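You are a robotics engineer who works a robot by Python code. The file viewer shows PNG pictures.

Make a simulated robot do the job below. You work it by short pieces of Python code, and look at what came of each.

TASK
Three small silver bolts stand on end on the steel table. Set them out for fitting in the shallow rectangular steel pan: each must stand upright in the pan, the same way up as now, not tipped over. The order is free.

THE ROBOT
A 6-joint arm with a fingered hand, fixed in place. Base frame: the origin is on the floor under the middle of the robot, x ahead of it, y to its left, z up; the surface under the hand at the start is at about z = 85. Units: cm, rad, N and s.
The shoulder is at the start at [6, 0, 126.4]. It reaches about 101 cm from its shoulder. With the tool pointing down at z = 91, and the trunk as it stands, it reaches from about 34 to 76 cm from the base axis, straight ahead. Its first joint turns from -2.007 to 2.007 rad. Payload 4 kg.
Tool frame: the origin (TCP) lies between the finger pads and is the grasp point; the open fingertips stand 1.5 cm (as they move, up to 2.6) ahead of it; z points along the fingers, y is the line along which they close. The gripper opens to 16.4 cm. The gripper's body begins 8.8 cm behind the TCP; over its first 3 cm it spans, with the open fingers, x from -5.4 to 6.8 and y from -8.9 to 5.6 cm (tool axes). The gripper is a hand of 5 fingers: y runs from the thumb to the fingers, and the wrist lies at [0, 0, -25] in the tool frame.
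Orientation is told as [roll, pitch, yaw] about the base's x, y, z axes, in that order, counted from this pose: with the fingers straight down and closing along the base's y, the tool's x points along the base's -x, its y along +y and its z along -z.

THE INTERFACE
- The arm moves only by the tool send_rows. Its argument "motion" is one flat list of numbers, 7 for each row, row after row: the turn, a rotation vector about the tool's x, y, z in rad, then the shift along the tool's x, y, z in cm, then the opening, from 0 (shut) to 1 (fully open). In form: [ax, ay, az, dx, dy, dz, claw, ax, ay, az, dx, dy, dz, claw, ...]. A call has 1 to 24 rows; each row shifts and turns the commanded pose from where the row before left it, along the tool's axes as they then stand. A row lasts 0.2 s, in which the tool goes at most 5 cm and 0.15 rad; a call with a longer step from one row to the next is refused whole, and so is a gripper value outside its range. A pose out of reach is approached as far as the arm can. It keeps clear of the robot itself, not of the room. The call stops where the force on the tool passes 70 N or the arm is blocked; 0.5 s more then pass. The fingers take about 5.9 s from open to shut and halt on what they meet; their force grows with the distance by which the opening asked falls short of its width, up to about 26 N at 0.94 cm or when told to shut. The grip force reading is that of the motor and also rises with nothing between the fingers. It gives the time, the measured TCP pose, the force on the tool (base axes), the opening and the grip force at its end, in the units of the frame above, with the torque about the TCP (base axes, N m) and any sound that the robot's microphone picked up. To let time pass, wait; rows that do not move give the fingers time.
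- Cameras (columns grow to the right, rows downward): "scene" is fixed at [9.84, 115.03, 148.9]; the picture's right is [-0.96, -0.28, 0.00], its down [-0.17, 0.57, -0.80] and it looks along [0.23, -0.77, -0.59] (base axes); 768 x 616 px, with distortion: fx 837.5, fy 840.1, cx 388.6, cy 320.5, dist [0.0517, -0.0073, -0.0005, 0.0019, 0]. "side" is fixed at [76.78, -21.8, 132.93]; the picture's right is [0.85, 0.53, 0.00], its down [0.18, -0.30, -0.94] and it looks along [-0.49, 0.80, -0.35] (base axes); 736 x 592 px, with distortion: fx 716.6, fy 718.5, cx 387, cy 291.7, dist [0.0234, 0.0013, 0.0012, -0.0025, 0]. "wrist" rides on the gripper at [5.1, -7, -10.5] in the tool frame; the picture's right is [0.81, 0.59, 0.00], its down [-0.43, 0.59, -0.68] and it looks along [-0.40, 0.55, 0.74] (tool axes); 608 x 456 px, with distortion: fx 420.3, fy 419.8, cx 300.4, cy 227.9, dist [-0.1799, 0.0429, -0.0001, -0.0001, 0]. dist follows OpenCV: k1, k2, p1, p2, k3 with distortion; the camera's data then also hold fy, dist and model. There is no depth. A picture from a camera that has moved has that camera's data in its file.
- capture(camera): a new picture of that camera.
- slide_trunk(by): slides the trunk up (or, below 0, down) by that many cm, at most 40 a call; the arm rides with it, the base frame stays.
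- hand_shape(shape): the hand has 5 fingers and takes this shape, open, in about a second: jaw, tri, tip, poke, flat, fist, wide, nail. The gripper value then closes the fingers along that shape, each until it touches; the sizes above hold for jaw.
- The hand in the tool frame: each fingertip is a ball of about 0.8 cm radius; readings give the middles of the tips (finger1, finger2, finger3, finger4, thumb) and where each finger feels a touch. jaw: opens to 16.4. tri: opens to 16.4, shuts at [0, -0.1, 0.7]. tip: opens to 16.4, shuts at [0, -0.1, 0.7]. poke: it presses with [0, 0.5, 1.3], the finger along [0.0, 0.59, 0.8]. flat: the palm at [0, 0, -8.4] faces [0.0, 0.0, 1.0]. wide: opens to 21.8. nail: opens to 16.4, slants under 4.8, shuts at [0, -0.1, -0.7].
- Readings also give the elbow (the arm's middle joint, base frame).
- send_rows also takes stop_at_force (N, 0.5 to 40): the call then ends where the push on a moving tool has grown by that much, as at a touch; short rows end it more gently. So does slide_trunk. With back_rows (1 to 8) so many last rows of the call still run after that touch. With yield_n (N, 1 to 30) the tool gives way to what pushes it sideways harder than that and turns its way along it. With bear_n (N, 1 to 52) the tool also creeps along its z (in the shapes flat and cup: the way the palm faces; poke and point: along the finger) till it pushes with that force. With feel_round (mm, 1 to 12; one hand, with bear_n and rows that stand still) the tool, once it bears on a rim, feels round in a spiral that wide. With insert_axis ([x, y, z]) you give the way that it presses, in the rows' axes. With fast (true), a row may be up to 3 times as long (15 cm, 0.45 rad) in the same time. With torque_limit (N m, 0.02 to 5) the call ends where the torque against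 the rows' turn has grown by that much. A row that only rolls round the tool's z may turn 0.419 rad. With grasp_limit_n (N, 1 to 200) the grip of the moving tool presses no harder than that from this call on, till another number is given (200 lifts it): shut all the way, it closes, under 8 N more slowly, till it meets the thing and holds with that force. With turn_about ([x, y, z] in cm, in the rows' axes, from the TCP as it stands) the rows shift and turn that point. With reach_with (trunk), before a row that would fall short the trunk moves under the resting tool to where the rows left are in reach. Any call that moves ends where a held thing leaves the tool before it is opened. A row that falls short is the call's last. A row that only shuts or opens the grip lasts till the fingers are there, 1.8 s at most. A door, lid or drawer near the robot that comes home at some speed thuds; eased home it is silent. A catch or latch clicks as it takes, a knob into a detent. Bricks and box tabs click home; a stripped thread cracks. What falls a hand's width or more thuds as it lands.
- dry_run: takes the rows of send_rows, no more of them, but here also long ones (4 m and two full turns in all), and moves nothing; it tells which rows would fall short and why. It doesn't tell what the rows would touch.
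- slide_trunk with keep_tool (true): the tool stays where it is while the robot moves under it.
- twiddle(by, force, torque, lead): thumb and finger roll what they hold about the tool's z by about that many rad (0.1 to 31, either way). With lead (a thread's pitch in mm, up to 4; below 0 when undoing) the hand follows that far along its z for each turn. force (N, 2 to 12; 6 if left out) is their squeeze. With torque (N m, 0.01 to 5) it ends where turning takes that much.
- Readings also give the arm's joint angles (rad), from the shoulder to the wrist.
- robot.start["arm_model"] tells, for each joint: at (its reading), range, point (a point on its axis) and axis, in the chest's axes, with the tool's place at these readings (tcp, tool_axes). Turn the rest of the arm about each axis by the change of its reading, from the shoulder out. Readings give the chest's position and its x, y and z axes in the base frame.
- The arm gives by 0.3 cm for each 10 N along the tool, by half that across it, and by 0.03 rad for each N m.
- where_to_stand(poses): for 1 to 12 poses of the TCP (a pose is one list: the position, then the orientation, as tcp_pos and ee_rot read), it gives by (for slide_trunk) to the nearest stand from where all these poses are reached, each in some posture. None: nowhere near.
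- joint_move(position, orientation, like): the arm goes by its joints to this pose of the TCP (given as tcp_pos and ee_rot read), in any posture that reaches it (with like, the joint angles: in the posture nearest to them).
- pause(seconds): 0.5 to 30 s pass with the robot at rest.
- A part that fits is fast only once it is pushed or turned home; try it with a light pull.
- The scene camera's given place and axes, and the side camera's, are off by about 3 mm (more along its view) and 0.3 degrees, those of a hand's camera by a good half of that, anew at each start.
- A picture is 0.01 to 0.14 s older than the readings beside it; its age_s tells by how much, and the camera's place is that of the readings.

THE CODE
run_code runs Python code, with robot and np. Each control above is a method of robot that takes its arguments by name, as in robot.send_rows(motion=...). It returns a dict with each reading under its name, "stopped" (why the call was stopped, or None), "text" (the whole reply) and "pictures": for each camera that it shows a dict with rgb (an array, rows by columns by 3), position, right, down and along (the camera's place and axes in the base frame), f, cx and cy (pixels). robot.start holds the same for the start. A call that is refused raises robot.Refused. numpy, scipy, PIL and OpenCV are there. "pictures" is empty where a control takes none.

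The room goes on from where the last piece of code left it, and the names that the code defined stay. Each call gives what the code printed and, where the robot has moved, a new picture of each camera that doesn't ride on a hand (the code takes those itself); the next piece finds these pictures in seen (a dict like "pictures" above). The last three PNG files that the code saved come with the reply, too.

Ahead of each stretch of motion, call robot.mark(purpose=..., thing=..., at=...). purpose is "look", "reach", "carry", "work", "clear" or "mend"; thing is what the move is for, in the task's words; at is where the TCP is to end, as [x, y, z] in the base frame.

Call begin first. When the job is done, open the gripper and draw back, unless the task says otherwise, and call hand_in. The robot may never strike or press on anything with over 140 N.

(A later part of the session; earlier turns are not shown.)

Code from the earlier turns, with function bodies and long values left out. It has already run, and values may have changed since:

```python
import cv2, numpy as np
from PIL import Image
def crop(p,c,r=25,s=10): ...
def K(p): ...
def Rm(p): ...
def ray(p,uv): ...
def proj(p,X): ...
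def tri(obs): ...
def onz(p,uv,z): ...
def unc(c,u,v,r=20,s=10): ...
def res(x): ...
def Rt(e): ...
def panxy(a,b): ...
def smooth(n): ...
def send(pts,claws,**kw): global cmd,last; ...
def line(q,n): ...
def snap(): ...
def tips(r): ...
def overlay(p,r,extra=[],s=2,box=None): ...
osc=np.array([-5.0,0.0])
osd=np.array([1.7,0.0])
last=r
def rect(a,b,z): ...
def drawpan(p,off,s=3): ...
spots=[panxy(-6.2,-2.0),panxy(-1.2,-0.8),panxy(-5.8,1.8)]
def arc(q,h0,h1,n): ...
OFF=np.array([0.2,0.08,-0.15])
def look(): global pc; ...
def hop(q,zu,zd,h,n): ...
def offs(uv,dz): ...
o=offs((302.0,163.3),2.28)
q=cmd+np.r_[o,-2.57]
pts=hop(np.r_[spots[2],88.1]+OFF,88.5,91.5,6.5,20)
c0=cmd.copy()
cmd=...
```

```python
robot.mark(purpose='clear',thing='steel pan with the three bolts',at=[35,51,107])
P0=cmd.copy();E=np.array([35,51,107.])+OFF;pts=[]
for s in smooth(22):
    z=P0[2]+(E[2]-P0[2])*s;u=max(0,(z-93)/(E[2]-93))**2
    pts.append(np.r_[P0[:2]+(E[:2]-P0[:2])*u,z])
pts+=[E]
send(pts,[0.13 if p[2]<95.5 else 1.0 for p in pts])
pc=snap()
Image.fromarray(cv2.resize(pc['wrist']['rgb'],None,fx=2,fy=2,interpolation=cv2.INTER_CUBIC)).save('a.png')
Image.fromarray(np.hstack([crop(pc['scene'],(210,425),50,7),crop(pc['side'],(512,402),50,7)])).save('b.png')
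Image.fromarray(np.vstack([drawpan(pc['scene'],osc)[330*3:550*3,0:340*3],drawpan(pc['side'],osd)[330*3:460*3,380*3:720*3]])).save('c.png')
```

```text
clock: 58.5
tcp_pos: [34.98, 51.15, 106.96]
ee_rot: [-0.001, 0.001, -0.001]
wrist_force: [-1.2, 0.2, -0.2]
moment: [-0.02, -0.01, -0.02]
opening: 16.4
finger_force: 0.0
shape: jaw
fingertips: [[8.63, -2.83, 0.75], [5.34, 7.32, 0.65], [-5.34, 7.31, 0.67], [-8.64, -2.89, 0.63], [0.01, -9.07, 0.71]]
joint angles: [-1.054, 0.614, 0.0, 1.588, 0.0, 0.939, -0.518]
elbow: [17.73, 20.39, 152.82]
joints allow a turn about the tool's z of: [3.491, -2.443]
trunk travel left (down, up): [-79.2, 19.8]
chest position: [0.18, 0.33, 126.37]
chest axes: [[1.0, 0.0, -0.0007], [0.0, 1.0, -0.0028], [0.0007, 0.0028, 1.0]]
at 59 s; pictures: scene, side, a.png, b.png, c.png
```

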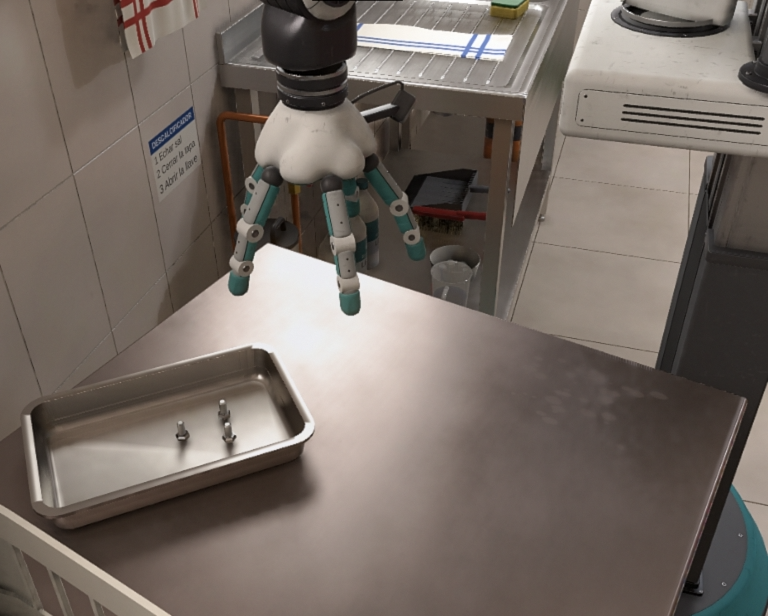

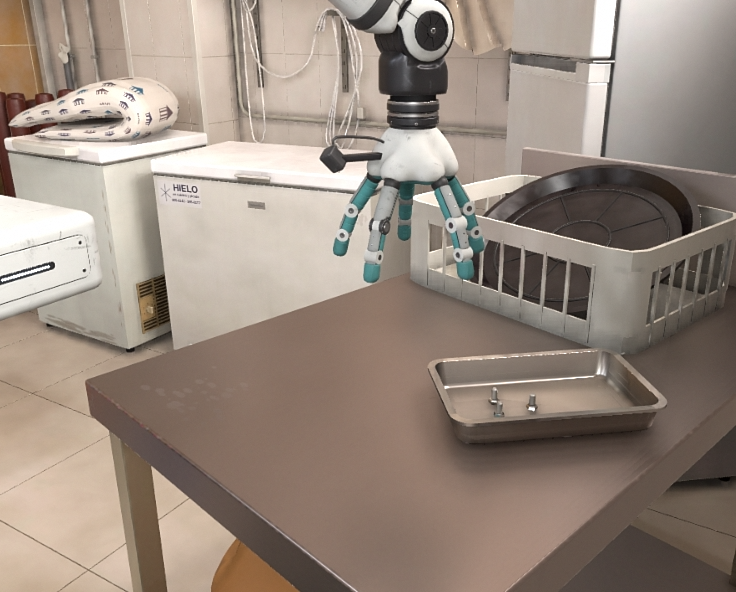

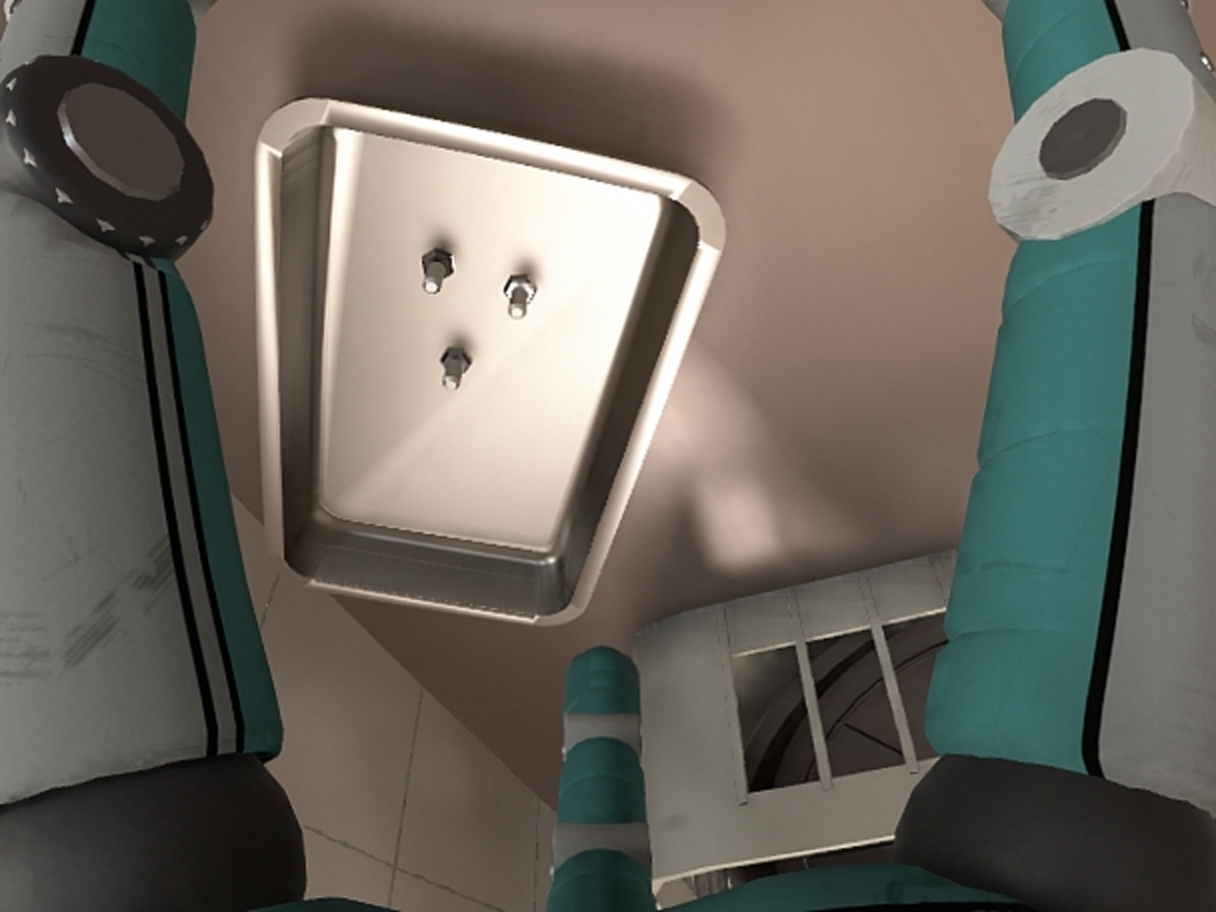

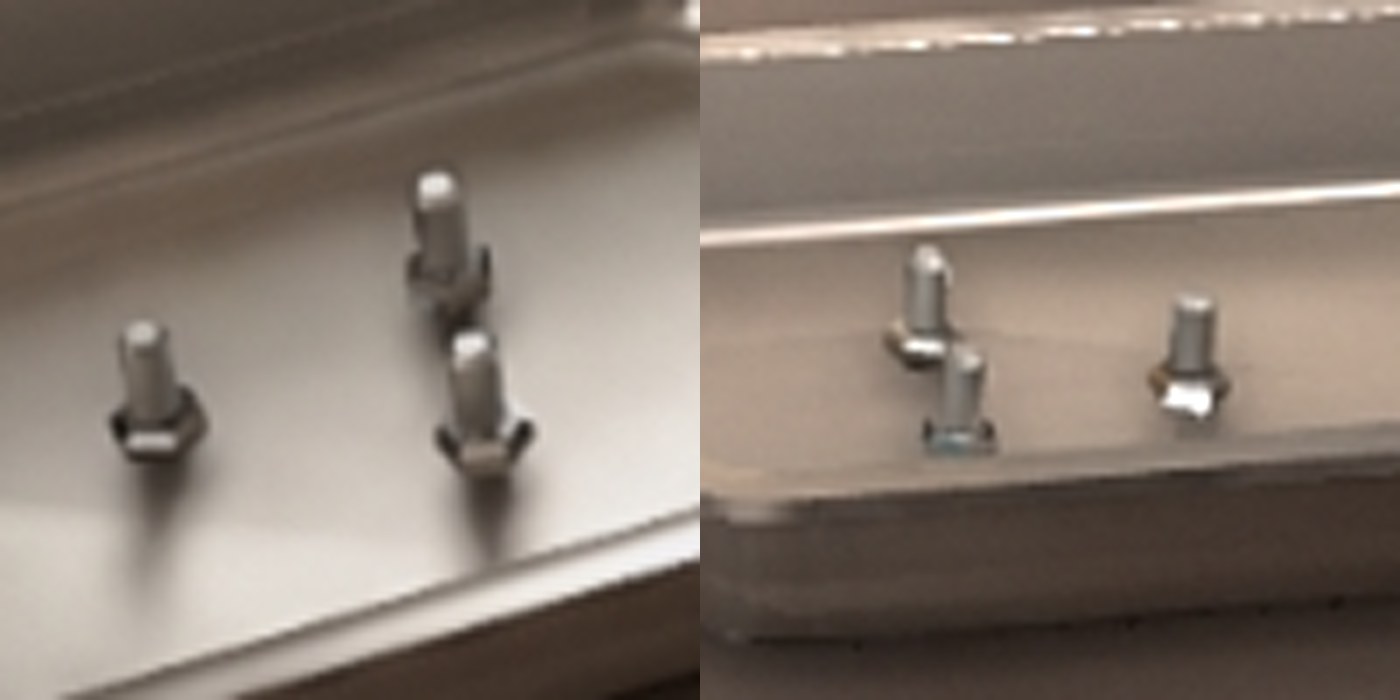

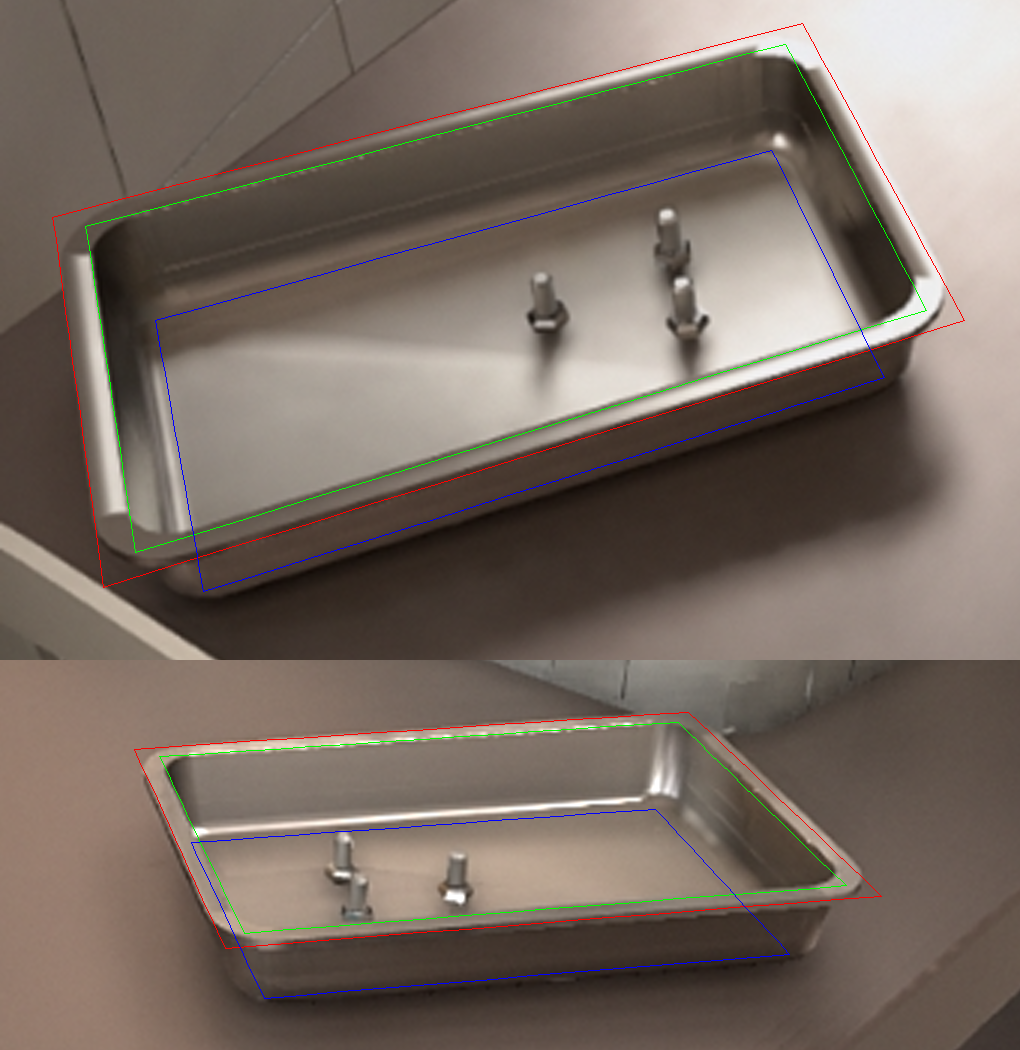

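Request:
hand_in()

```text
Handed in.
```

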